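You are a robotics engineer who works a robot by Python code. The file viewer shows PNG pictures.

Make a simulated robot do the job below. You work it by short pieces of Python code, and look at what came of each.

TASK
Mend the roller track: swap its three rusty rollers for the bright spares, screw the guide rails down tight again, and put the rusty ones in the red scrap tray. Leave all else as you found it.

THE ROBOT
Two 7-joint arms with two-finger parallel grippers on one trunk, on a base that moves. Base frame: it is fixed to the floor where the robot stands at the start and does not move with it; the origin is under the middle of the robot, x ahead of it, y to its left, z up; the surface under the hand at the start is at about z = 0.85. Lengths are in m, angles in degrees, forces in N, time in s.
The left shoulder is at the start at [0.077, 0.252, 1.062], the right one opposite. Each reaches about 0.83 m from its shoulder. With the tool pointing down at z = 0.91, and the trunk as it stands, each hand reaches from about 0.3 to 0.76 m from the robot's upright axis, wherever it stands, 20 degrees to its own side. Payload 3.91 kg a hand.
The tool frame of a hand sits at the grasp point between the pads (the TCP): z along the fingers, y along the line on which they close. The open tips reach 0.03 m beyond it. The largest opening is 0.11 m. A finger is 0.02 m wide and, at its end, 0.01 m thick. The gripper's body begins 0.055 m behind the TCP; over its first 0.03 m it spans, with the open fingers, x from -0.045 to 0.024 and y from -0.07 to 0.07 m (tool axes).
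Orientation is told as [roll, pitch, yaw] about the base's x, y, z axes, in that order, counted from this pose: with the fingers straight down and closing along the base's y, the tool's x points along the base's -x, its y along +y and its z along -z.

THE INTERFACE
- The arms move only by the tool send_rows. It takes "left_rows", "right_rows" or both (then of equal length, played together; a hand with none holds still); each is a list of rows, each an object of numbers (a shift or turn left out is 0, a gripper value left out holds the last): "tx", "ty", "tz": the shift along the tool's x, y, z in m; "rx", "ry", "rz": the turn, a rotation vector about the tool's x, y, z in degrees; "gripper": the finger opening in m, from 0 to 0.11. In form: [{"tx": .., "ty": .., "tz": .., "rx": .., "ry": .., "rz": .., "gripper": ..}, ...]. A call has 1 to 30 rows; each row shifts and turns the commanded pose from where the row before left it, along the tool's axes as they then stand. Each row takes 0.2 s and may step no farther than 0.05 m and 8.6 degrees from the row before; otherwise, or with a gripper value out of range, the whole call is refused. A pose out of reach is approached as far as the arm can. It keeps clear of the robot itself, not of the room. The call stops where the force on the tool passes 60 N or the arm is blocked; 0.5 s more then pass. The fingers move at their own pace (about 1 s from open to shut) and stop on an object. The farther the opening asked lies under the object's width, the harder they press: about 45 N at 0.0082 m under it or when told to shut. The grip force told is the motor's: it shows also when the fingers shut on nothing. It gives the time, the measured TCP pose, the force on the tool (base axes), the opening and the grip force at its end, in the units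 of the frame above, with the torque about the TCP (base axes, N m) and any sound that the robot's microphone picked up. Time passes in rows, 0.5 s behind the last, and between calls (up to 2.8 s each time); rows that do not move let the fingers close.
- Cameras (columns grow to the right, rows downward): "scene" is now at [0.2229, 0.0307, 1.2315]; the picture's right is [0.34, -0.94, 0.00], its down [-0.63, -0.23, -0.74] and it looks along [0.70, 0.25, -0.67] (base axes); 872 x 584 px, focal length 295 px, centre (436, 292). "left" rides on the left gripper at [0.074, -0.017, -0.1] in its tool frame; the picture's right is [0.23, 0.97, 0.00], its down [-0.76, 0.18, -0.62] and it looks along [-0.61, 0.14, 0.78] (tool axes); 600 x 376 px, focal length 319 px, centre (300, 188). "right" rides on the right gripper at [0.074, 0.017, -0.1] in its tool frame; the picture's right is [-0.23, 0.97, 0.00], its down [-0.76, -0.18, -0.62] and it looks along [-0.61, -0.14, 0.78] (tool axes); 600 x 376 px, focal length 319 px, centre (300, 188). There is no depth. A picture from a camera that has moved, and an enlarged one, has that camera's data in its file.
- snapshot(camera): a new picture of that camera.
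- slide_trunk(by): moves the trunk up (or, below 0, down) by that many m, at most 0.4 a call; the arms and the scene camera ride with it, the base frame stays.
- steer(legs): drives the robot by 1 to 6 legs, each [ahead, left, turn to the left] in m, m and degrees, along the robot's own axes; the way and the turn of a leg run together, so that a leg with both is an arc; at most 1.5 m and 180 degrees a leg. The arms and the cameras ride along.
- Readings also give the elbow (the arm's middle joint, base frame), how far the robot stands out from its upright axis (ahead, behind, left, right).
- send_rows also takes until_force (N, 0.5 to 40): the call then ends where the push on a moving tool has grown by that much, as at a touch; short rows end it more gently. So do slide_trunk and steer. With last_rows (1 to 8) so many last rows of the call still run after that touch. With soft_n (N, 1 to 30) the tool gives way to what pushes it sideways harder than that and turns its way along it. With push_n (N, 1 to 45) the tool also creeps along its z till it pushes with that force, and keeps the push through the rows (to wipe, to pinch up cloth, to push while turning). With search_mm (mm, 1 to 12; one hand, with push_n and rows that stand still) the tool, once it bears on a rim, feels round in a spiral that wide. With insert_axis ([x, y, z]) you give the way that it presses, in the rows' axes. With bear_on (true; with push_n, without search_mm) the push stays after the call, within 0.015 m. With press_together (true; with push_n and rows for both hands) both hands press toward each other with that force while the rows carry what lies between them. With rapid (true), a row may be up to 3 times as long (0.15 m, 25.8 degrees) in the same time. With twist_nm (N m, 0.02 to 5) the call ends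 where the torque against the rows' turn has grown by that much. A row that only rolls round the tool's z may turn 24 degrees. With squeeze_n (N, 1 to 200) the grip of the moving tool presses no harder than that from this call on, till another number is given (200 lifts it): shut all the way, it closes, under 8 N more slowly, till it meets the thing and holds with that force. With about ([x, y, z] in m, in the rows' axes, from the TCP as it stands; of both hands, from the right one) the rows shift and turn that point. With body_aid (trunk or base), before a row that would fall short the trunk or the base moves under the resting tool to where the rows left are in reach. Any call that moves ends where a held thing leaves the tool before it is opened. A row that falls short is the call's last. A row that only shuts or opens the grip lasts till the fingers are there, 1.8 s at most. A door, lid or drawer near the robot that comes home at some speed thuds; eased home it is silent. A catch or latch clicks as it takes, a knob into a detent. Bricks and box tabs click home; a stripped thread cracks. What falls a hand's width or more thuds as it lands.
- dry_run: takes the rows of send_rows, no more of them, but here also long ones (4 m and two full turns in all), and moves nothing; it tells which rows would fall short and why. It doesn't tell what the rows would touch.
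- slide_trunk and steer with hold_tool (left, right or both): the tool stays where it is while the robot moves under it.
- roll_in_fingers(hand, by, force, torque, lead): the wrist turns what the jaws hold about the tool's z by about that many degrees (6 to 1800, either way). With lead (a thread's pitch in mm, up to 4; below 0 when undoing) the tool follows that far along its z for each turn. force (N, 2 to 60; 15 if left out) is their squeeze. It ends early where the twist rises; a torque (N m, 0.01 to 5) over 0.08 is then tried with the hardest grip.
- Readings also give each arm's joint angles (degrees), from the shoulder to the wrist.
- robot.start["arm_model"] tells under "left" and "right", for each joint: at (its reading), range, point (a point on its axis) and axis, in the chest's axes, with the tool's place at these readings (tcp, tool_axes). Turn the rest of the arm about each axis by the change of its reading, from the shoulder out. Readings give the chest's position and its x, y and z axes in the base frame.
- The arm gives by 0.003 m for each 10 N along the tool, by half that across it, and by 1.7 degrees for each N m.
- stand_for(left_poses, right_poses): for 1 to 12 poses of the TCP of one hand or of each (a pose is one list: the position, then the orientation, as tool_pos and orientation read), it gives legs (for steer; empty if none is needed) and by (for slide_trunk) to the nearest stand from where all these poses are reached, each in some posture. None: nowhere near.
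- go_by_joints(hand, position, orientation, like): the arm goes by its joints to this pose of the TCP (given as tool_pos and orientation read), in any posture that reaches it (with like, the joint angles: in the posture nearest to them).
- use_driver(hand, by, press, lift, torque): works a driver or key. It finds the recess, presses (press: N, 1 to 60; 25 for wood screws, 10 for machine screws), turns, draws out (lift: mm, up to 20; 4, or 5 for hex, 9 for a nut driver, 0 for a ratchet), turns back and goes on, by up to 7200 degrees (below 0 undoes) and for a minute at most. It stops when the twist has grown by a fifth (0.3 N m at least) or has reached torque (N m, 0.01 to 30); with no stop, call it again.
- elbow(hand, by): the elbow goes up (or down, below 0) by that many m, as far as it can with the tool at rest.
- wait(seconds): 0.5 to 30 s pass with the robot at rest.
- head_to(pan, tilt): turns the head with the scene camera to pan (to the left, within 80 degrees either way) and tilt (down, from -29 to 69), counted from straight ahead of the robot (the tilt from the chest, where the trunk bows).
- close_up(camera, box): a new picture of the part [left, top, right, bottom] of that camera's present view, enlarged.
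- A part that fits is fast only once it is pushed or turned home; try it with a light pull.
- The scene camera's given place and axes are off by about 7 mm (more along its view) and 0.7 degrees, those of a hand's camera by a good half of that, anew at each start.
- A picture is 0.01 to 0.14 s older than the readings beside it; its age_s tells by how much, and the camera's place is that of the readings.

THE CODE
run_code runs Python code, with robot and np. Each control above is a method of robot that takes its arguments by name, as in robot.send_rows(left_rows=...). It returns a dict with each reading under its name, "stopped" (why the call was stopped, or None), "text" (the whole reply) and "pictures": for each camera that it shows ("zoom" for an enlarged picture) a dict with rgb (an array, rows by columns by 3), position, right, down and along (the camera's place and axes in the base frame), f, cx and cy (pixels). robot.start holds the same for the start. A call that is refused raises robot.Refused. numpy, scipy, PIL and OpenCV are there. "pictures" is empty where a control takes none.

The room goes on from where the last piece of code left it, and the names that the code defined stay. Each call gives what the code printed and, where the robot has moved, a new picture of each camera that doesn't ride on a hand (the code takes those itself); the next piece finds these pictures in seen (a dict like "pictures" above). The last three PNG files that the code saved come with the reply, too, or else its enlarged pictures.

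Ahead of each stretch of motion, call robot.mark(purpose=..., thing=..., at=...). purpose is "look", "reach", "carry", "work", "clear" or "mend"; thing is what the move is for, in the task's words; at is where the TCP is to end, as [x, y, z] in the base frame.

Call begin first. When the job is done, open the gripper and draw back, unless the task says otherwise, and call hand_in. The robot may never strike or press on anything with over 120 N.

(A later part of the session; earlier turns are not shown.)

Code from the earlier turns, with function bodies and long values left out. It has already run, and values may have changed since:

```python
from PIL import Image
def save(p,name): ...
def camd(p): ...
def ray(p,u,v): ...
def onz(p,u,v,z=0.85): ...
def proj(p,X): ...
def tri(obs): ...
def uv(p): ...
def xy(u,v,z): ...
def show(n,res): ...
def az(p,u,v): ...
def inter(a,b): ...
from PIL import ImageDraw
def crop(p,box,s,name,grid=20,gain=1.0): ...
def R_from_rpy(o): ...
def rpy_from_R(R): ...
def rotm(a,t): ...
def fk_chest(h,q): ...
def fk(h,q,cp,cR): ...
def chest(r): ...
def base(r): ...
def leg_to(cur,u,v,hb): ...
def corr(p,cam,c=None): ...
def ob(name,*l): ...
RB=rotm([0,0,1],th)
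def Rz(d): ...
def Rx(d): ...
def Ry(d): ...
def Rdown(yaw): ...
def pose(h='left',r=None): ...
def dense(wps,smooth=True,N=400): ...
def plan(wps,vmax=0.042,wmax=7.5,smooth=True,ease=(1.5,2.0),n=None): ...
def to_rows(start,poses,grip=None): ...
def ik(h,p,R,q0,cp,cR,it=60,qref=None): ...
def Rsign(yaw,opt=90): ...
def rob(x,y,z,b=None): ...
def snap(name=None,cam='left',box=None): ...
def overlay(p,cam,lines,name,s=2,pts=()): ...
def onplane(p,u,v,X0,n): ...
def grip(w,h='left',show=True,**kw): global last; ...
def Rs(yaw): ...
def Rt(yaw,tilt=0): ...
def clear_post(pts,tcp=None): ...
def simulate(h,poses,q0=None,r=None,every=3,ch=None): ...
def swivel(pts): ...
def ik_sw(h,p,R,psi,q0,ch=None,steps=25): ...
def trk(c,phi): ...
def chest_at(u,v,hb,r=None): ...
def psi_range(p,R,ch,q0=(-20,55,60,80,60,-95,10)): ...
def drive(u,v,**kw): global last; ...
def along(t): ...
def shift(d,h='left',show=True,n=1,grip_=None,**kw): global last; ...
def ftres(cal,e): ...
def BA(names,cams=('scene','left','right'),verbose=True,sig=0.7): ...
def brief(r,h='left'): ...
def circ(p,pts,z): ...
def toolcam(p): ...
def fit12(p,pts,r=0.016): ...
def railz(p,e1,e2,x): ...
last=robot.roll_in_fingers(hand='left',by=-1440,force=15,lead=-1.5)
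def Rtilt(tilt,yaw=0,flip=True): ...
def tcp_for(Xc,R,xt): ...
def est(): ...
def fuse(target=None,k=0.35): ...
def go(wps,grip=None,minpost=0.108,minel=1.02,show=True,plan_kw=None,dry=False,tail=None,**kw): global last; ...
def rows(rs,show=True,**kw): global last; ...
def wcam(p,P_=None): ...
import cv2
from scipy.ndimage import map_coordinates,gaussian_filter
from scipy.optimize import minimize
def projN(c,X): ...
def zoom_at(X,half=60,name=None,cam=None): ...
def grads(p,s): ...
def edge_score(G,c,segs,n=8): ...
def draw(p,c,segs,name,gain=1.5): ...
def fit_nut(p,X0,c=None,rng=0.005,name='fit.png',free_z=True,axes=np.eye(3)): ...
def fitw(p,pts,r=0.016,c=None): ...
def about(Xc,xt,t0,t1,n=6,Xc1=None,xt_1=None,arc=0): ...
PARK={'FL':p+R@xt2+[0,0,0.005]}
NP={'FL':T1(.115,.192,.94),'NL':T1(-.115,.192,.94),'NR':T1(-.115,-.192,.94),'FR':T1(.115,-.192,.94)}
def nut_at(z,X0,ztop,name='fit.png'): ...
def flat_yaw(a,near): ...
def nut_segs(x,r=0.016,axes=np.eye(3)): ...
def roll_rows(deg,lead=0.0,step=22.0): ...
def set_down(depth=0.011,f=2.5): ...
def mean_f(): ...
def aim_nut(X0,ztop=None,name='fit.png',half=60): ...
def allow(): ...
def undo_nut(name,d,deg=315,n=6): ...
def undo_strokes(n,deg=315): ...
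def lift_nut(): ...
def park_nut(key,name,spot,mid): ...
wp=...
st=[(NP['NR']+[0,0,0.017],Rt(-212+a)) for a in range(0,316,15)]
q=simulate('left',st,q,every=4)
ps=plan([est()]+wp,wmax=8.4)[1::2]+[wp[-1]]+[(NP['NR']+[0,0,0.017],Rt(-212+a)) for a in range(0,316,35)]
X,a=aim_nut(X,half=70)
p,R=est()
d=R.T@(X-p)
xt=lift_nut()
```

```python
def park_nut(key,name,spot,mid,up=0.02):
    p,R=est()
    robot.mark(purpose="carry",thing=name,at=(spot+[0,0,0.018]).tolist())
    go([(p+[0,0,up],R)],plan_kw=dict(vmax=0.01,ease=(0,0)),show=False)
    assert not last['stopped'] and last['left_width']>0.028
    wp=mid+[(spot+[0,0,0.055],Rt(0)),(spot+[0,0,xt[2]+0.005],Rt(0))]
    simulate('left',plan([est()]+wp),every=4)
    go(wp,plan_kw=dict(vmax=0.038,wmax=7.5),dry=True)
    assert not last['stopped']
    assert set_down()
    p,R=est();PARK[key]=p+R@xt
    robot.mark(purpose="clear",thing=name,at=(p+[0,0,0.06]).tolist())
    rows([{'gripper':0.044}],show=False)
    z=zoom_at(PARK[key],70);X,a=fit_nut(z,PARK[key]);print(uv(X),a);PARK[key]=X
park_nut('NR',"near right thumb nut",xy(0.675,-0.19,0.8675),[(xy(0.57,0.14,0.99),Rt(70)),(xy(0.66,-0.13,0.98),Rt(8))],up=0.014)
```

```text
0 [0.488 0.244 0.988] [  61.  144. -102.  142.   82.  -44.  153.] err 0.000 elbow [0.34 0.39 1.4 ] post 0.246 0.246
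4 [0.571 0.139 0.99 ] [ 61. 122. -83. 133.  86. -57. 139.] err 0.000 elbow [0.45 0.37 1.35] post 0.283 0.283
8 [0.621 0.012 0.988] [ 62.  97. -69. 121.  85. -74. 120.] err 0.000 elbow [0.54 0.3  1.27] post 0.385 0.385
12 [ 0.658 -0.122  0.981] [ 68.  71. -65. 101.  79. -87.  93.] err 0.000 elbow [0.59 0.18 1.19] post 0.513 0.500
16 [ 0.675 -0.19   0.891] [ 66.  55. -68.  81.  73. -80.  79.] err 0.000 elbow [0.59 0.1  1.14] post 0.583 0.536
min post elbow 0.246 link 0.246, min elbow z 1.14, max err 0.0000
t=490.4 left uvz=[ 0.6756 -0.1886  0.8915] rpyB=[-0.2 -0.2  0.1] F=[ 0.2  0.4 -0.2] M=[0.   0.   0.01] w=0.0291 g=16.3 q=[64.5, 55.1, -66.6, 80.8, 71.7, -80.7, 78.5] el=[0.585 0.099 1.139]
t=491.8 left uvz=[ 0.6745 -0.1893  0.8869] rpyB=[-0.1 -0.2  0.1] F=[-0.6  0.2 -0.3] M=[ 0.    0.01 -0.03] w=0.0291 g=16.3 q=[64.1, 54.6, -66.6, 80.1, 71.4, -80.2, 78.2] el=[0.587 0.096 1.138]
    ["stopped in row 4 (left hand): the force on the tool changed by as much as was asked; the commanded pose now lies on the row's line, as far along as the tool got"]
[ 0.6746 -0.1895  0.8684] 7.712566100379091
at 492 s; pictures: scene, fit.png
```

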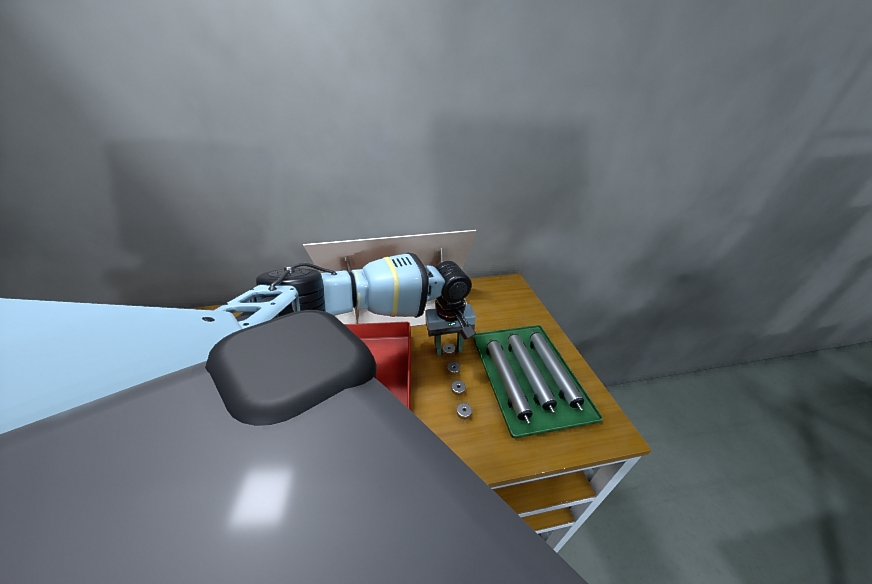

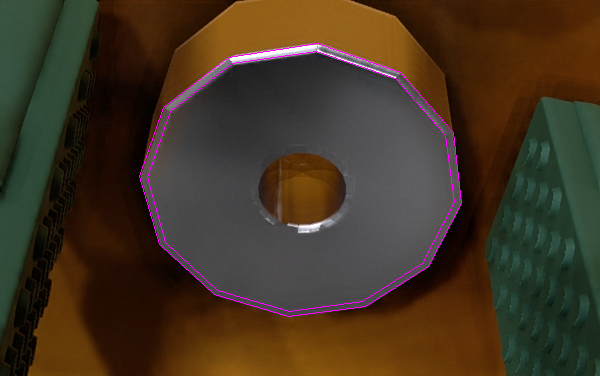

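```python
STUD={'NL':xy(0.5257,0.6367,0),'NR':xy(0.4778,0.2538,0),'FR':xy(0.7042,0.2265,0),'FL':xy(0.752,0.6088,0)}
C1=tuple(uv(sum(STUD.values())/4)[:2]);PHI1=-7.1;T1=trk(C1,PHI1);print(C1)
PITCH=0.0545
gF=T1(0.114,-PITCH/2,0.9345)
robot.mark(purpose="reach",thing="far guide rail",at=gF.tolist())
p,R=est()
wp=[(p+[0,0,0.05],Rt(3)),(xy(0.68,-0.12,0.99),Rt(15)),(xy(0.70,0.15,1.005),Rt(50)),(gF+[0,0,0.055],Rt(90+PHI1))]
simulate('left',plan([est()]+wp),every=4)
go(wp,grip=0.033,dry=True)
prf1=snap('l.png');PF1=est()
def model_lines(T,rails=(1,-1),z=0.9215):
    L_=[]
    for s in rails:
        for e in (-0.01,0.01): L_.append((T(s*0.114+e,-0.262,z),T(s*0.114+e,0.262,z)))
    for i in range(9):
        for e in (-0.016,0.016): L_.append((T(-0.1,(i-4)*PITCH+e,0.898),T(0.1,(i-4)*PITCH+e,0.898)))
    return L_
def over(p,c,lines,name,s=2,gain=1.4):
    im=Image.fromarray(np.clip(p['rgb']*float(gain),0,255).astype(np.uint8));im=im.resize((im.width*s,im.height*s),Image.BICUBIC);d=ImageDraw.Draw(im)
    for A_,B_ in lines:
        X=[A_+(B_-A_)*t for t in np.linspace(0,1,40)];X=[x for x in X if (x-c['position'])@c['along']>0.02]
        if len(X)>1: d.line([tuple(proj(c,x)*s-0.5) for x in X],fill=(255,0,255),width=1)
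    im.save(name)
over(prf1,wcam(prf1),model_lines(T1),'a.png')
```

```text
(np.float64(0.6149250000000002), np.float64(0.4314500000000001))
0 [ 0.674 -0.189  0.904] [ 65.  56. -66.  82.  72. -82.  80.] err 0.000 elbow [0.59 0.1  1.14] post 0.580 0.536
4 [ 0.682 -0.087  0.994] [ 65.  76. -60. 100.  81. -87.  97.] err 0.000 elbow [0.59 0.21 1.2 ] post 0.486 0.480
8 [0.694 0.071 1.004] [ 57. 103. -65. 107.  93. -71. 102.] err 0.000 elbow [0.53 0.31 1.29] post 0.364 0.364
12 [0.707 0.229 1.003] [ 58. 118. -81. 100. 106. -59.  95.] err 0.000 elbow [0.47 0.36 1.34] post 0.301 0.301
16 [0.723 0.377 0.991] [ 63. 120. -96.  79. 119. -58.  85.] err 0.000 elbow [0.45 0.37 1.33] post 0.282 0.282
17 [0.725 0.39  0.99 ] [ 64. 120. -98.  76. 120. -58.  85.] err 0.000 elbow [0.45 0.37 1.33] post 0.282 0.282
min post elbow 0.282 link 0.282, min elbow z 1.14, max err 0.0000
t=496.4 left uvz=[0.7251 0.3902 0.9889] rpyB=[ 0.3 -0.3 82.9] F=[-0.3  0.4  0.4] M=[ 0.01 -0.   -0.04] w=0.0329 g=0.1 q=[65.0, 119.5, -98.1, 75.7, 119.5, -59.0, 84.6] el=[0.454 0.372 1.327]
at 496 s; pictures: scene, l.png, a.png
```

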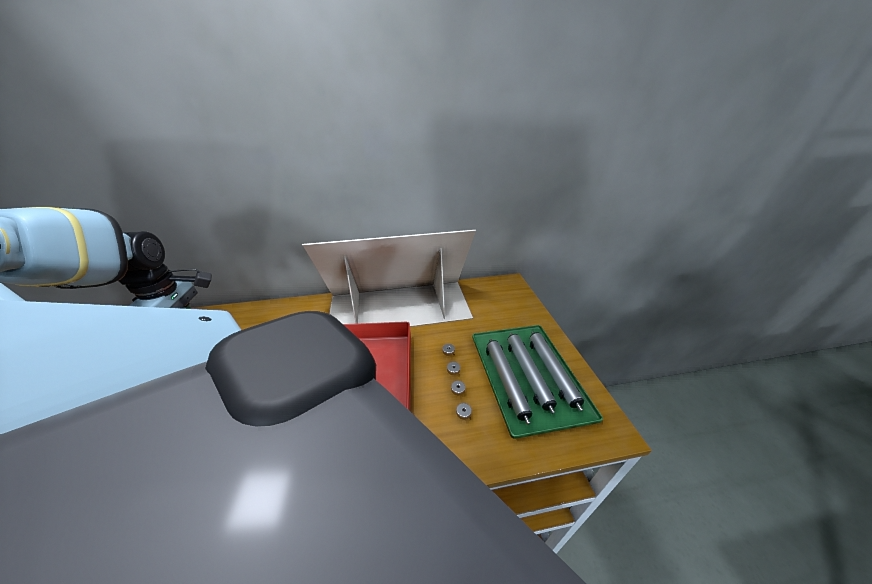

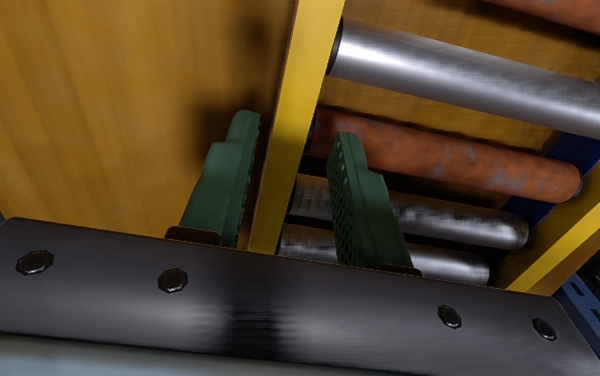

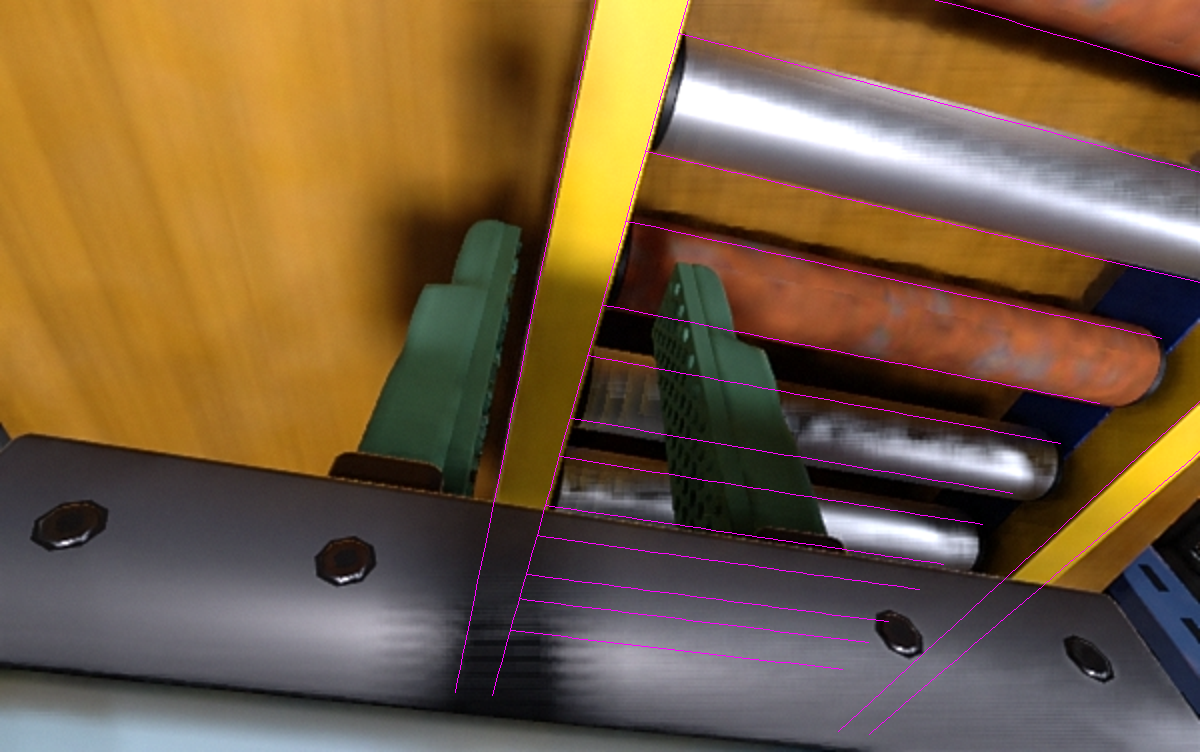

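```python
RF=Rt(90+PHI1)
go([(gF+[0,0,0.016],RF)],show=False,plan_kw=dict(vmax=0.025))
go([(gF,RF)],until_force=5,plan_kw=dict(vmax=0.005,ease=(0,0)))
assert not last['stopped']
RAIL={'F':{}};RAIL['F']['open_pic']=snap();RAIL['F']['open_est']=est()
rows([{'gripper':0.0},{},{},{}],squeeze_n=40);print(mean_f())
RAIL['F']['seat_pic']=snap('l.png');RAIL['F']['seat_est']=est();RAIL['F']['seat_meas']=pose()
robot.mark(purpose="carry",thing="far guide rail",at=T1(0.176,-PITCH/2+0.015,0.883).tolist())
rows([dict(tz=-0.003)]*4+[{},{},{}],until_force=15);print(mean_f())
prf2=snap('a.png')
```

```text
t=499.0 left uvz=[0.7265 0.3911 0.9343] rpyB=[-0.1  0.1 82.9] F=[ 0.6 -0.2  0.3] M=[-0.03  0.01  0.  ] w=0.0329 g=0.0 q=[68.5, 114.2, -107.9, 72.2, 122.3, -52.1, 82.6] el=[0.474 0.365 1.3  ]
t=500.6 left uvz=[0.7261 0.3911 0.9342] rpyB=[ 0.   0.1 82.9] F=[-3.2  0.5  0.2] M=[0.02 0.06 0.02] w=0.0194 g=39.0 q=[68.5, 114.1, -107.9, 72.1, 122.3, -52.2, 82.6] el=[0.474 0.365 1.3  ]
[-1.65  0.2  -0.09]
t=502.2 left uvz=[0.725  0.3903 0.9454] rpyB=[-0.   0.2 82.9] F=[-1.3  0.6 -2. ] M=[-0.04  0.05 -0.01] w=0.0194 g=38.8 q=[67.7, 115.3, -105.7, 73.0, 121.7, -53.6, 83.0] el=[0.472 0.366 1.305]
[-1.69  0.16 -2.49]
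at 502 s; pictures: scene, l.png, a.png
```

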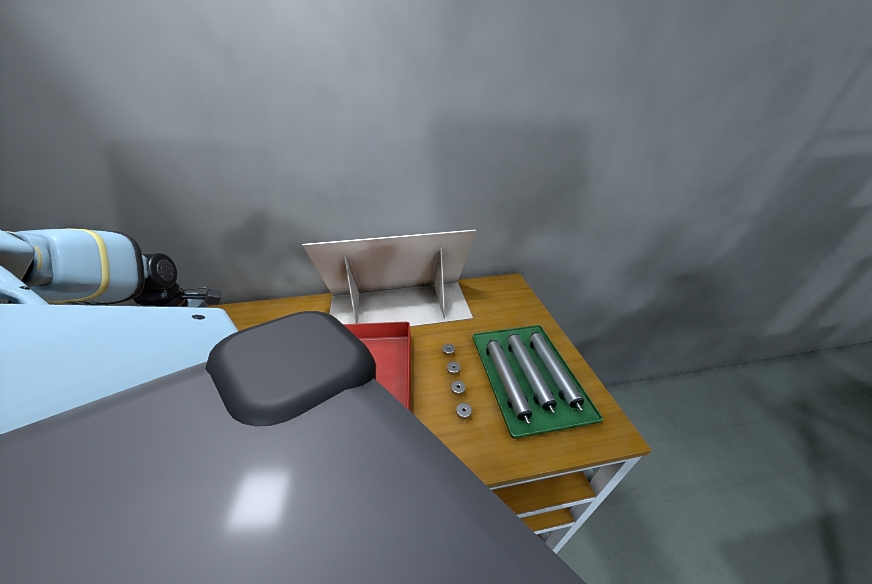

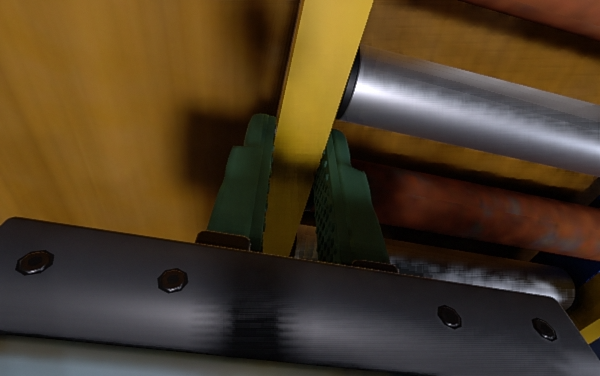

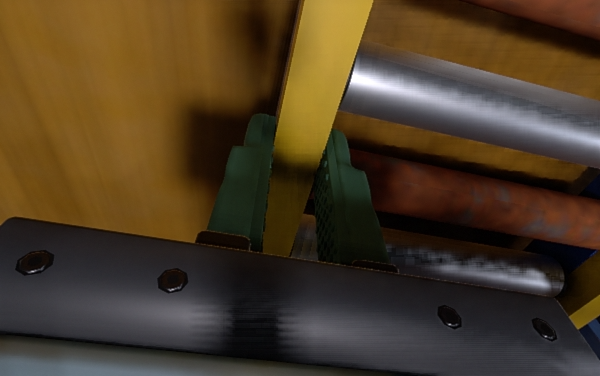

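```python
rows([dict(tz=-0.005)]*7+[{},{},{}],until_force=10);print(mean_f())
assert not last['stopped']
RAIL['F']['hover_pic']=snap('a.png');RAIL['F']['hover_est']=est()
pk=T1(0.176,-PITCH/2+0.015,0.883)
p,R=est()
go([(np.r_[(pk[:2]*0.85+p[:2]*0.15),p[2]],R),(pk+[0,0,0.06],RF),(pk+[0,0,0.008],RF)],plan_kw=dict(vmax=0.022))
assert not last['stopped']
set_down(0.014,f=3)
print(uv(est()[0]))
RAIL['F']['park_pic']=snap('l.png')
```

```text
t=504.4 left uvz=[0.7256 0.3904 0.9815] rpyB=[-0.1  0.2 82.9] F=[ 0.3  0.5 -1.6] M=[-0.08  0.01  0.01] w=0.0194 g=39.3 q=[65.3, 118.7, -99.5, 75.0, 120.3, -57.8, 84.0] el=[0.457 0.372 1.321]
[ 0.14 -0.14 -1.74]
t=506.8 left uvz=[0.7895 0.3963 0.8923] rpyB=[-0.1  0.  82.9] F=[-0.3 -0.6 -1.5] M=[-0.07  0.01  0.01] w=0.0194 g=38.7 q=[70.3, 94.1, -124.6, 41.6, 147.8, -55.3, 65.3] el=[0.543 0.298 1.236]
t=508.2 left uvz=[0.7887 0.3982 0.8843] rpyB=[ 0.   0.  82.9] F=[-0.   0.4 -2.2] M=[-0.07 -0.01 -0.02] w=0.0194 g=39.2 q=[69.5, 93.2, -126.6, 41.1, 151.0, -54.4, 64.0] el=[0.544 0.299 1.231]
    ["stopped in row 5 (left hand): the force on the tool changed by as much as was asked; the commanded pose now lies on the row's line, as far along as the tool got"]
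[0.7887 0.3982 0.8843]
at 508 s; pictures: scene, a.png, l.png
```

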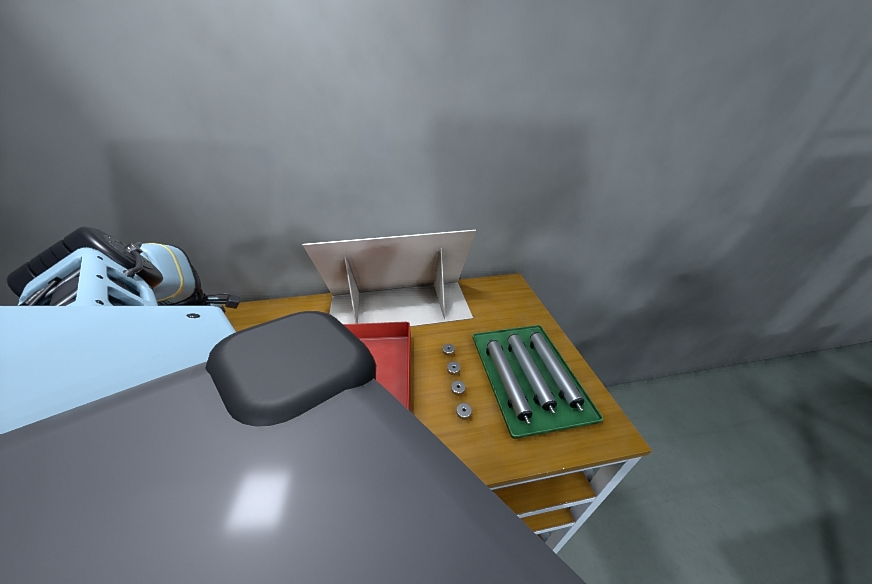

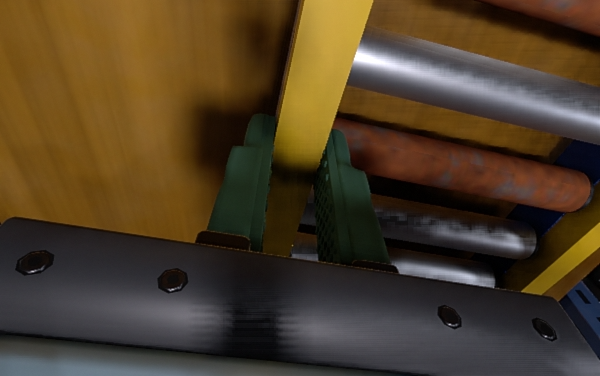

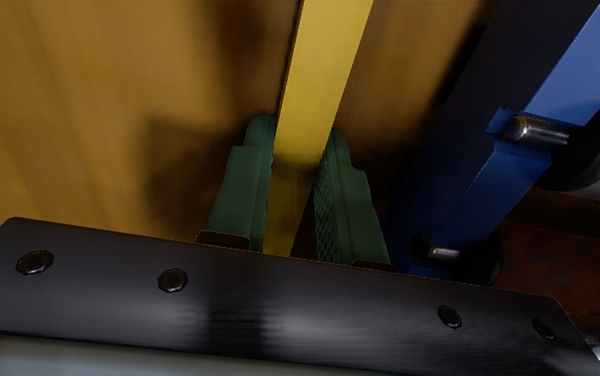

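```python
rows([dict(tz=0.0008),{},{}],show=False);print(mean_f())
RAIL['F']['park_held']=snap()
robot.mark(purpose="clear",thing="far guide rail",at=(est()[0]+[0,0,0.08]).tolist())
rows([{'gripper':0.033}],show=False)
RAIL['F']['park_open']=snap('b.png');RAIL['F']['park_est']=est()
gN=T1(-0.114,-PITCH/2,0.9345)
robot.mark(purpose="reach",thing="near guide rail",at=gN.tolist())
p,R=est()
wp=[(p+[0,0,0.05],RF),(p+xy(-0.04,0.005,0.095),RF),(gN+xy(0.04,0,0.055),RF),(gN+[0,0,0.04],RF)]
simulate('left',plan([est()]+wp),every=4)
go(wp,dry=True)
prn1=snap('l.png');over(prn1,wcam(prn1),model_lines(T1,rails=(-1,)),'a.png')
```

```text
[ 0.17  0.06 -1.18]
0 [0.789 0.398 0.9  ] [  71.   96. -122.   43.  144.  -56.   67.] err 0.000 elbow [0.54 0.31 1.24] post 0.374 0.374
4 [0.692 0.409 0.985] [  66.  124. -102.   81.  120.  -55.   83.] err 0.000 elbow [0.43 0.38 1.34] post 0.265 0.265
8 [0.538 0.419 0.989] [  63.  146. -112.  109.  114.  -42.   85.] err 0.000 elbow [0.32 0.4  1.4 ] post 0.243 0.237
10 [0.498 0.418 0.974] [  58.  147. -118.  114.  115.  -33.   82.] err 0.000 elbow [0.32 0.39 1.41] post 0.251 0.240
min post elbow 0.241 link 0.237, min elbow z 1.24, max err 0.0001
t=512.2 left uvz=[0.4967 0.4176 0.9751] rpyB=[-0.1  0.  82.9] F=[-0.4  0.5  0.2] M=[-0.03  0.02 -0.02] w=0.033 g=0.1 q=[52.5, 144.4, -118.6, 114.5, 123.2, -27.7, 76.7] el=[0.341 0.375 1.429]
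at 512 s; pictures: scene, b.png, l.png, a.png
```

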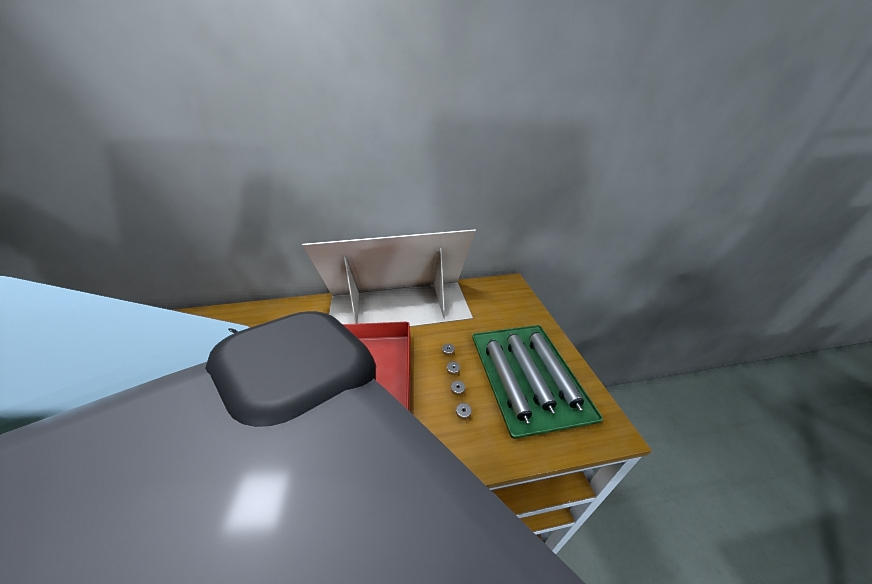

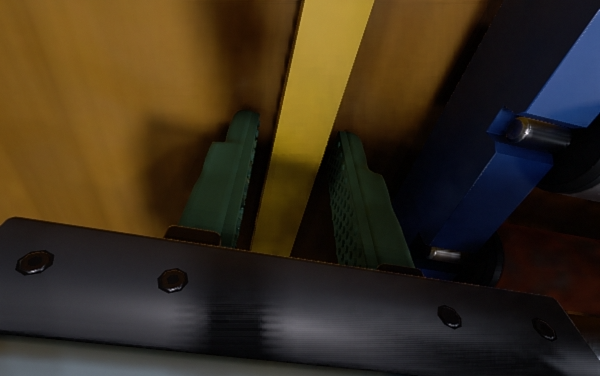

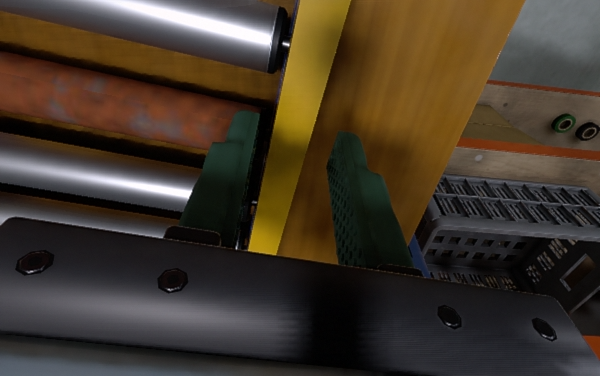

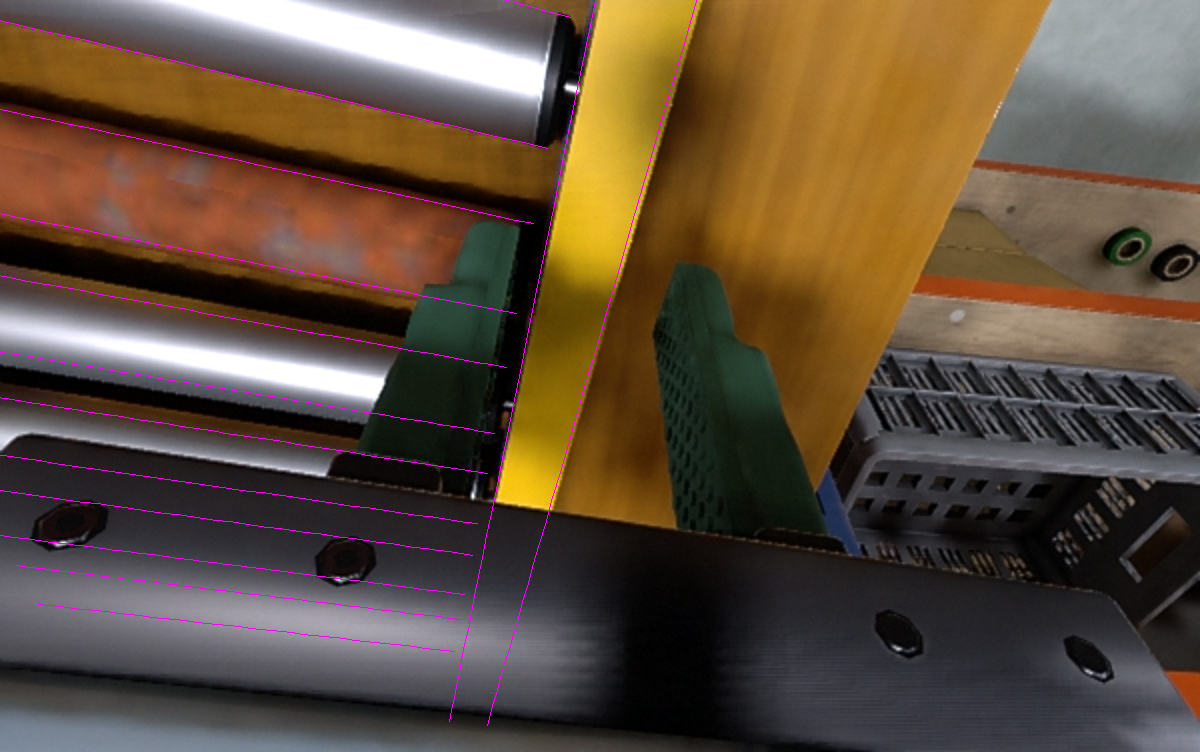

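```python
go([(gN+[0,0,0.016],RF)],show=False,plan_kw=dict(vmax=0.025))
go([(gN,RF)],until_force=5,plan_kw=dict(vmax=0.005,ease=(0,0)))
assert not last['stopped']
RAIL['N']={};RAIL['N']['open_pic']=snap();RAIL['N']['open_est']=est()
rows([{'gripper':0.0},{},{},{}],squeeze_n=40);print(mean_f())
RAIL['N']['seat_pic']=snap();RAIL['N']['seat_est']=est();RAIL['N']['seat_meas']=pose()
pk=T1(-0.176,-PITCH/2+0.01,0.883)
robot.mark(purpose="carry",thing="near guide rail",at=pk.tolist())
rows([dict(tz=-0.0047)]*10+[{},{},{}],until_force=12);print(mean_f())
assert not last['stopped']
RAIL['N']['hover_pic']=snap('a.png');RAIL['N']['hover_est']=est()
p,R=est()
go([(np.r_[(pk[:2]*0.85+p[:2]*0.15),p[2]],R),(pk+[0,0,0.06],RF),(pk+[0,0,0.008],RF)],plan_kw=dict(vmax=0.022),dry=True)
assert not last['stopped']
set_down(0.014,f=3)
rows([dict(tz=0.0013),{},{}],show=False);print(mean_f())
RAIL['N']['park_held']=snap('l.png')
```

```text
t=514.1 left uvz=[0.4983 0.419  0.9354] rpyB=[ 0.   0.  82.9] F=[-1.  -0.3 -1. ] M=[0.05 0.02 0.  ] w=0.033 g=0.0 q=[54.9, 138.3, -123.6, 111.8, 121.5, -22.6, 78.6] el=[0.367 0.383 1.402]
t=515.7 left uvz=[0.4981 0.4191 0.9354] rpyB=[ 0.   0.  82.9] F=[-0.5  0.3 -0.7] M=[0.03 0.01 0.04] w=0.0193 g=39.5 q=[54.9, 138.3, -123.6, 111.8, 121.5, -22.6, 78.6] el=[0.367 0.383 1.402]
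[-0.12  0.16  0.2 ]
t=518.5 left uvz=[0.4965 0.418  0.9813] rpyB=[ 0.   0.1 82.9] F=[-0.7 -1.1 -2.9] M=[-0.03  0.01 -0.02] w=0.0193 g=38.9 q=[50.1, 144.6, -117.8, 114.6, 127.5, -27.4, 73.3] el=[0.348 0.369 1.437]
[-0.25 -0.1  -2.16]
t=520.7 left uvz=[0.4398 0.4357 0.8899] rpyB=[-0.  -0.1 82.9] F=[ 0.4  0.4 -2.4] M=[-0.06  0.02  0.03] w=0.0193 g=40.2 q=[57.1, 133.9, -138.7, 111.8, 132.5, -9.2, 63.6] el=[0.384 0.389 1.379]
t=522.1 left uvz=[0.4392 0.4352 0.8853] rpyB=[ 0.1  0.  82.9] F=[-0.4  0.3 -2.3] M=[-0.05 -0.02 -0.01] w=0.0193 g=39.9 q=[58.0, 133.1, -139.5, 111.3, 132.5, -8.8, 63.7] el=[0.381 0.389 1.377]
    ["stopped in row 4 (left hand): the force on the tool changed by as much as was asked; the commanded pose now lies on the row's line, as far along as the tool got"]
[ 0.37 -0.18  1.99]
at 523 s; pictures: scene, a.png, l.png
```

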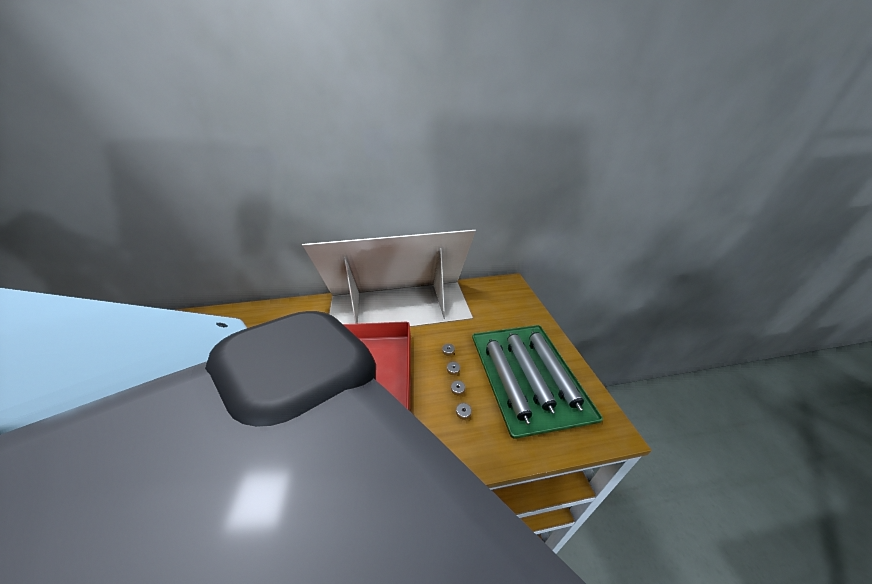

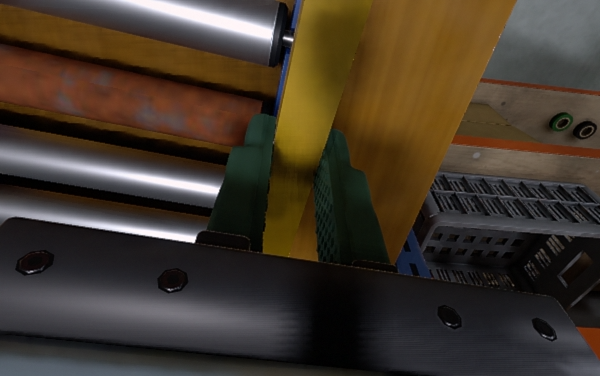

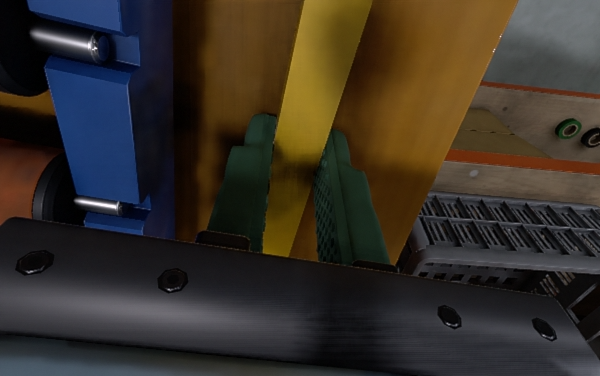

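```python
robot.mark(purpose="clear",thing="near guide rail",at=(est()[0]+[0,0,0.08]).tolist())
rows([{'gripper':0.033}],show=False)
RAIL['N']['park_open']=snap();RAIL['N']['park_est']=est()
ZA=0.898
def slot(i): return T1(0,(i-5)*PITCH,ZA)
def tcp_r(Xc,R,depth=0.0195): return Xc-R[:,2]*depth
TILT=15
R8=Rt(PHI1,TILT);g8=tcp_r(slot(8),R8)
p,R=est()
w_a=[(p+[0,0,0.05],RF),(p+xy(0.04,0.02,0.10),Rt(60,3)),(g8+xy(-0.03,-0.03,0.075),Rt(10,12)),(g8+[0,0,0.055],R8)]
q=simulate('left',plan([est()]+w_a),every=4)
TRAYC=xy(0.619,0.013,0.869);TY=-6.6
def trayspot(k): return TRAYC+RB@Rz(TY)@np.array([0,k,0])
RT=Rt(TY,TILT);gT1=tcp_r(trayspot(-0.055),RT)
w_b=[(g8,R8),(g8+[0,0,0.055],R8),(xy(0.62,0.45,0.99),R8),(gT1+xy(0,0.05,0.095),RT),(gT1+[0,0,0.05],RT),(gT1,RT)]
q=simulate('left',plan(w_b),q,every=4)
SP=[xy(0.568,-0.318,0.869),xy(0.572,-0.378,0.869),xy(0.572,-0.438,0.869)]
RS=Rt(-3,TILT);gS1=tcp_r(SP[0],RS)
w_c=[(gT1,RT),(gT1+[0,0,0.08],RT),(gS1+[0,0,0.08],RS),(gS1,RS)]
q=simulate('left',plan(w_c),q,every=4)
w_d=[(gS1,RS),(gS1+[0,0,0.06],RS),(xy(0.59,-0.15,0.99),RS),(xy(0.62,0.45,0.99),R8),(g8+[0,0,0.05],R8),(g8,R8)]
q=simulate('left',plan(w_d),q,every=4)
```

```text
0 [0.439 0.435 0.902] [  56.  135. -137.  113.  132.  -11.   63.] err 0.000 elbow [0.37 0.39 1.39] post 0.252 0.217
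4 [0.481 0.456 0.984] [  52.  147. -122.  112.  128.  -25.   44.] err 0.000 elbow [0.33 0.37 1.44] post 0.266 0.220
8 [0.553 0.518 0.991] [  68.  146. -118.   93.  121.  -39.   14.] err 0.000 elbow [0.31 0.41 1.38] post 0.229 0.186
12 [0.617 0.581 0.984] [  90.  141. -113.   66.  118.  -55.  -28.] err 0.000 elbow [0.33 0.43 1.28] post 0.209 0.157
14 [0.63  0.594 0.972] [  97.  137. -114.   55.  118.  -59.  -42.] err 0.000 elbow [0.34 0.43 1.25] post 0.211 0.157
min post elbow 0.209 link 0.156, min elbow z 1.25, max err 0.0001
0 [0.63  0.594 0.935] [ 103.  136. -119.   52.  117.  -57.  -44.] err 0.000 elbow [0.35 0.43 1.23] post 0.214 0.160
4 [0.621 0.47  0.99 ] [  80.  144. -111.   92.  112.  -43.  -15.] err 0.000 elbow [0.31 0.43 1.33] post 0.215 0.200
8 [0.614 0.305 0.99 ] [  60.  139. -101.  121.   89.  -29.   32.] err 0.000 elbow [0.37 0.39 1.4 ] post 0.251 0.251
12 [0.609 0.14  0.987] [ 59. 123. -85. 134.  66. -48.  74.] err 0.000 elbow [0.45 0.37 1.35] post 0.285 0.285
16 [ 0.608 -0.021  0.968] [ 61.  92. -72. 130.  61. -73.  93.] err 0.000 elbow [0.55 0.28 1.25] post 0.408 0.408
19 [ 0.608 -0.041  0.888] [ 55.  83. -77. 121.  51. -68.  98.] err 0.000 elbow [0.57 0.24 1.2 ] post 0.446 0.446
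min post elbow 0.209 link 0.157, min elbow z 1.20, max err 0.0002
0 [ 0.608 -0.041  0.906] [ 57.  84. -76. 123.  53. -69.  97.] err 0.000 elbow [0.57 0.25 1.21] post 0.441 0.441
4 [ 0.591 -0.145  0.968] [ 67.  68. -69. 119.  60. -89. 100.] err 0.000 elbow [0.59 0.16 1.18] post 0.526 0.510
8 [ 0.564 -0.31   0.968] [ 75.  38. -71.  92.  56. -96. 101.] err 0.000 elbow [ 0.57 -0.    1.14] post 0.673 0.537
11 [ 0.563 -0.318  0.888] [ 69.  35. -74.  84.  51. -87. 100.] err 0.000 elbow [ 0.55 -0.01  1.11] post 0.677 0.537
min post elbow 0.430 link 0.430, min elbow z 1.11, max err 0.0000
0 [ 0.563 -0.318  0.905] [ 71.  35. -74.  86.  52. -89. 100.] err 0.000 elbow [ 0.56 -0.01  1.12] post 0.677 0.537
4 [ 0.581 -0.209  0.986] [ 71.  56. -68. 111.  60. -97. 102.] err 0.000 elbow [0.59 0.1  1.16] post 0.588 0.537
8 [ 0.601 -0.048  0.99 ] [ 62.  87. -67. 130.  64. -81.  97.] err 0.000 elbow [0.57 0.26 1.23] post 0.430 0.430
12 [0.61  0.115 0.99 ] [ 57. 119. -80. 135.  66. -52.  81.] err 0.000 elbow [0.47 0.36 1.35] post 0.301 0.301
16 [0.613 0.278 0.99 ] [ 52. 137. -97. 124.  84. -26.  43.] err 0.000 elbow [0.39 0.37 1.41] post 0.270 0.270
20 [0.619 0.441 0.99 ] [  72.  143. -111.   99.  114.  -37.  -10.] err 0.000 elbow [0.32 0.42 1.36] post 0.225 0.217
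24 [0.63  0.594 0.962] [  96.  136. -117.   55.  122.  -56.  -43.] err 0.000 elbow [0.35 0.43 1.25] post 0.213 0.159
26 [0.63  0.594 0.917] [ 104.  134. -123.   50.  120.  -54.  -46.] err 0.000 elbow [0.36 0.42 1.22] post 0.217 0.164
min post elbow 0.210 link 0.159, min elbow z 1.12, max err 0.0002
at 524 s; pictures: scene
```

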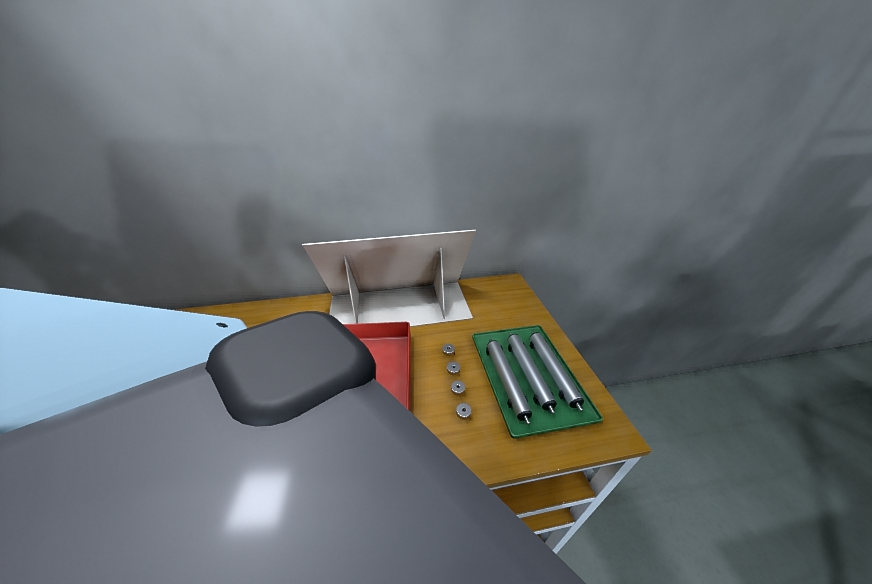

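```python
robot.mark(purpose="reach",thing="rusty roller 8",at=g8.tolist())
go(w_a,grip=0.043,dry=True)
def roller_lines(c,Xc,ax,L=0.2,r=0.016):
    "silhouette lines and far end circle of a roller"
    v=c['position']-Xc;v=v-ax*(v@ax);D=np.linalg.norm(v);v/=D;w=np.cross(ax,v)
    s=r/D;out=[]
    for sg in (1,-1):
        o=r*(s*v+sg*np.sqrt(1-s*s)*w);out.append((Xc+o-ax*L/2,Xc+o+ax*L/2))
    for e in (1,-1):
        a=np.linspace(-np.arccos(s),np.arccos(s),9);V=[Xc+e*ax*L/2+r*(np.cos(t)*v+np.sin(t)*w) for t in a]
        out+=list(zip(V[:-1],V[1:]))
    return out
AXT=T1(1,0)-T1(0,0)
def frame_lines(T,z=0.9015):
    L_=[]
    for s in (1,-1):
        for e in (0.104,0.124): L_.append((T(s*e,-0.262,z),T(s*e,0.262,z)))
        for i in range(9): L_.append((T(s*0.1,(i-4)*PITCH,ZA+0.003),T(s*0.117,(i-4)*PITCH,ZA+0.003)))
    return L_
p8a=snap('l.png');c=wcam(p8a)
over(p8a,c,sum([roller_lines(c,slot(i),AXT) for i in (6,7,8,9)],[])+frame_lines(T1),'a.png')
```

```text
t=527.3 left uvz=[0.6289 0.5948 0.9724] rpyB=[  0.3 -14.9  -7.4] F=[-0.3 -0.9 -0.2] M=[-0.04  0.02 -0.01] w=0.0432 g=0.0 q=[93.4, 136.6, -116.6, 56.1, 123.6, -56.1, -43.5] el=[0.346 0.426 1.261]
at 527 s; pictures: scene, l.png, a.png
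```

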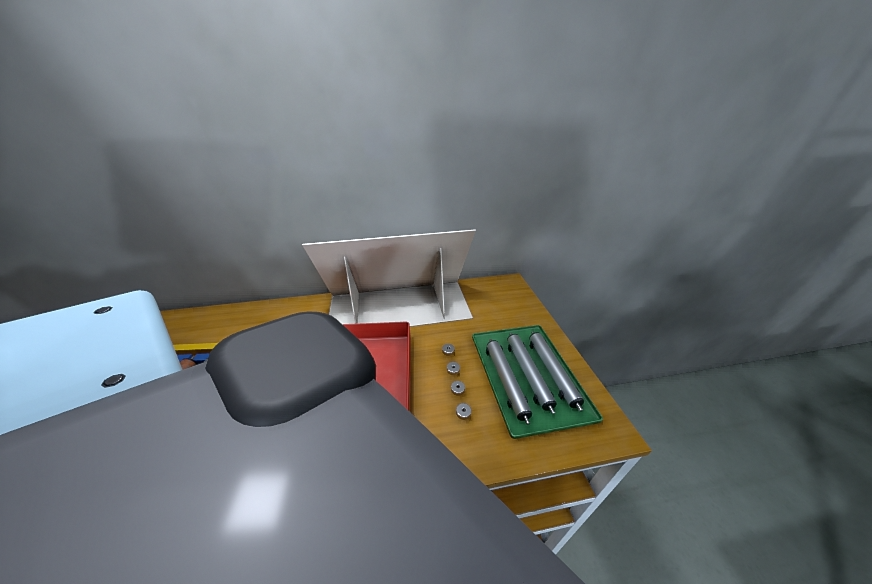

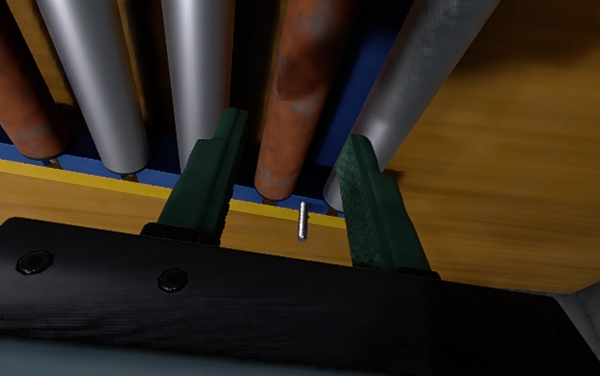

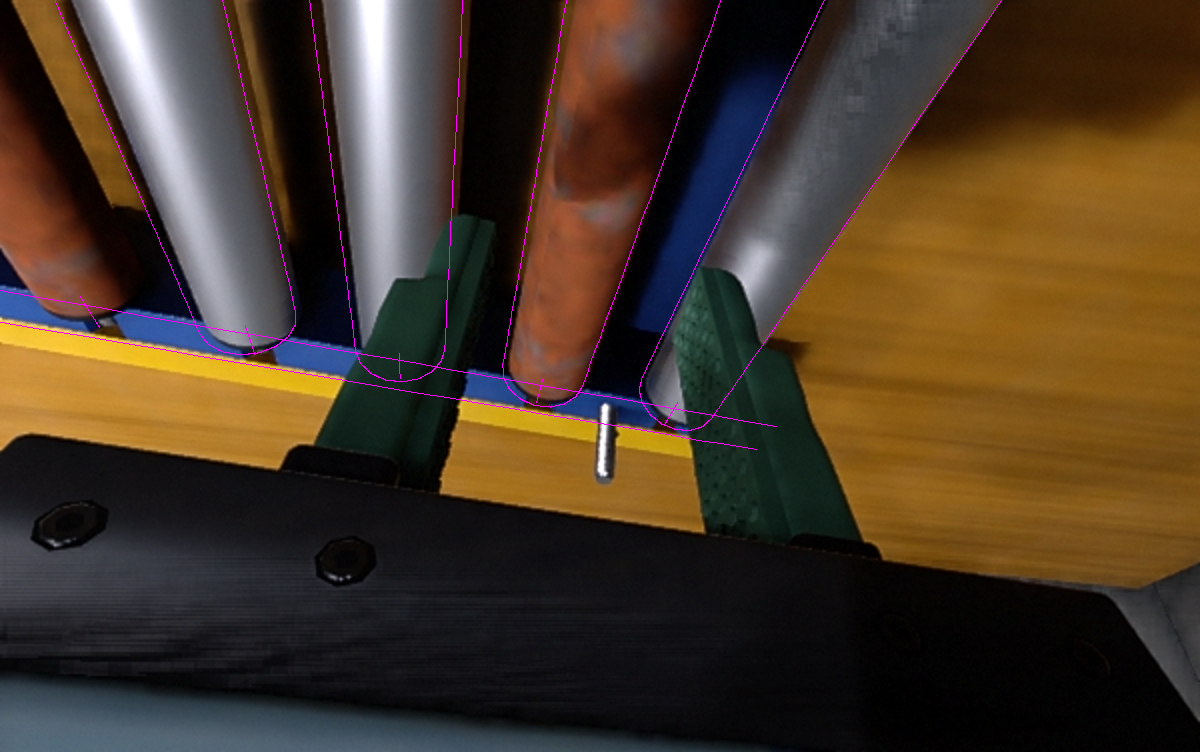

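```python
PITCH=0.055
def line_pts(c,A_,B_,n=60):
    X=A_+(B_-A_)*np.linspace(0,1,n)[:,None];return X[(X-c['position'])@c['along']>0.02]
def finger_mask(p,w):
    "True where the hand's own parts cover the picture"
    c=toolcam(p);H,W=p['rgb'].shape[:2];m=np.zeros((H,W),np.uint8)
    for s in (1,-1):
        for z0,z1,t in ((0.0,0.031,0.012),(-0.06,0.012,0.019)):
            V=np.array([[x,s*(w/2+y),z] for x in(-0.0115,0.0115) for y in(-0.001,t) for z in(z0,z1)])
            cv2.fillConvexPoly(m,cv2.convexHull(np.round(projN(c,V)).astype(np.int32)),1)
    k=p['f']/319.1
    poly=(np.array([[-50,208],[650,296],[650,420],[-50,420]])-[300,188])*k+[p['cx'],p['cy']]
    cv2.fillConvexPoly(m,np.round(poly).astype(np.int32),1)
    return m>0
def seg_score(G,c,segs,mask,n=30,pw=0.3):
    tot=0;H,W=mask.shape;cnt=0
    t=(np.arange(n)+0.5)/n
    S_=np.array(segs);X=S_[:,0,None]+(S_[:,1]-S_[:,0])[:,None]*t[None,:,None];D=np.repeat((S_[:,1]-S_[:,0])[:,None],n,1)
    X=X.reshape(-1,3);D=D.reshape(-1,3);P_=projN(c,X);Q=projN(c,X+D*1e-3)-P_;nr=Q[:,::-1]*[1,-1];nr/=np.linalg.norm(nr,axis=1)[:,None]+1e-12
    co=[P_[:,1]-0.5,P_[:,0]-0.5]
    for k in range(3): tot=tot+(map_coordinates(G[0][...,k],co,order=1)*nr[:,0]+map_coordinates(G[1][...,k],co,order=1)*nr[:,1])**2
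    return tot**pw,P_,((X-c['position'])@c['along']>0.02)
def fit_segs(p,c,fn,npar,steps,w=None,sig=(2.0,0.9),n=30,x0=None):
    mask=finger_mask(p,last['left_width'] if w is None else w);H,W=mask.shape
    x=np.zeros(npar) if x0 is None else np.array(x0,float)/steps;steps=np.array(steps)
    for s in sig:
        G=grads(p,s);_,P_,ok=seg_score(G,c,fn(x*steps),mask,n)
        ok&=(P_[:,0]>3)&(P_[:,0]<W-3)&(P_[:,1]>3)&(P_[:,1]<H-3)
        ok[ok]&=~mask[P_[ok,1].astype(int),P_[ok,0].astype(int)]
        f=lambda y:-seg_score(G,c,fn(y*steps),mask,n)[0][ok].mean()
        r=minimize(f,x,method='Nelder-Mead',options=dict(initial_simplex=x+np.r_[np.zeros((1,npar)),np.eye(npar)*0.7],xatol=0.02,fatol=1e-6));x=r.x
    return x*steps
def fit_roller(p,c,Xc,ax,w=None,r=0.016):
    lat=np.cross([0,0,1.],ax)
    fn=lambda x:roller_lines(c,Xc+lat*x[0]+[0,0,x[2]],Rz(x[1])@ax,r=r)[:2]
    x=fit_segs(p,c,fn,3,[0.001,0.5,0.002],w,n=60)
    return x
for i in (6,7,8,9): print(i,fit_roller(p8a,c,slot(i),AXT))
```

```text
6 [ 0.0003 -0.2372 -0.0034]
7 [ 0.0006 -0.1354 -0.0021]
8 [-0.0023  1.6048  0.0002]
9 [-0.0004  0.1191 -0.0025]
at 527 s; pictures: none, as the robot has not moved
```

```python
ZA=0.896;g8=tcp_r(slot(8),R8)
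def take(g,R,sq=30,name='l.png'):
    go([(g+[0,0,0.028],R)],show=False,plan_kw=dict(vmax=0.025))
    go([(g,R)],until_force=5,plan_kw=dict(vmax=0.007,ease=(0,0)),show=False)
    assert not last['stopped'],last['stopped']
    rows([{'gripper':0.0},{},{}],squeeze_n=sq);print(mean_f())
    assert 0.029<last['left_width']<0.033
    return snap(name)
REF={8:dict(pic=take(g8,R8),est=est())}
robot.mark(purpose="carry",thing="rusty roller 8",at=gT1.tolist())
p,R=est()
go([(p+[0,0,0.02],R)],until_force=10,plan_kw=dict(vmax=0.005,ease=(0,0)),tail=[{},{}]);print(mean_f())
REF[8]['up']=snap('a.png')
```

```text
t=531.0 left uvz=[0.6313 0.5951 0.9144] rpyB=[ -0.2 -15.3  -7.2] F=[-0.4  0.7  0. ] M=[0.04 0.01 0.01] w=0.0311 g=26.6 q=[103.8, 134.0, -124.5, 48.8, 122.5, -53.8, -47.2] el=[0.362 0.423 1.218]
[0.17 0.13 0.19]
t=532.6 left uvz=[0.63   0.5969 0.9344] rpyB=[ -0.2 -15.3  -7.1] F=[-0.5 -0.2 -1.9] M=[ 0.   -0.03  0.  ] w=0.0311 g=25.8 q=[100.4, 134.9, -121.5, 51.0, 122.7, -54.9, -46.1] el=[0.356 0.426 1.23 ]
[ 0.23 -0.58 -2.23]
at 533 s; pictures: scene, l.png, a.png
```

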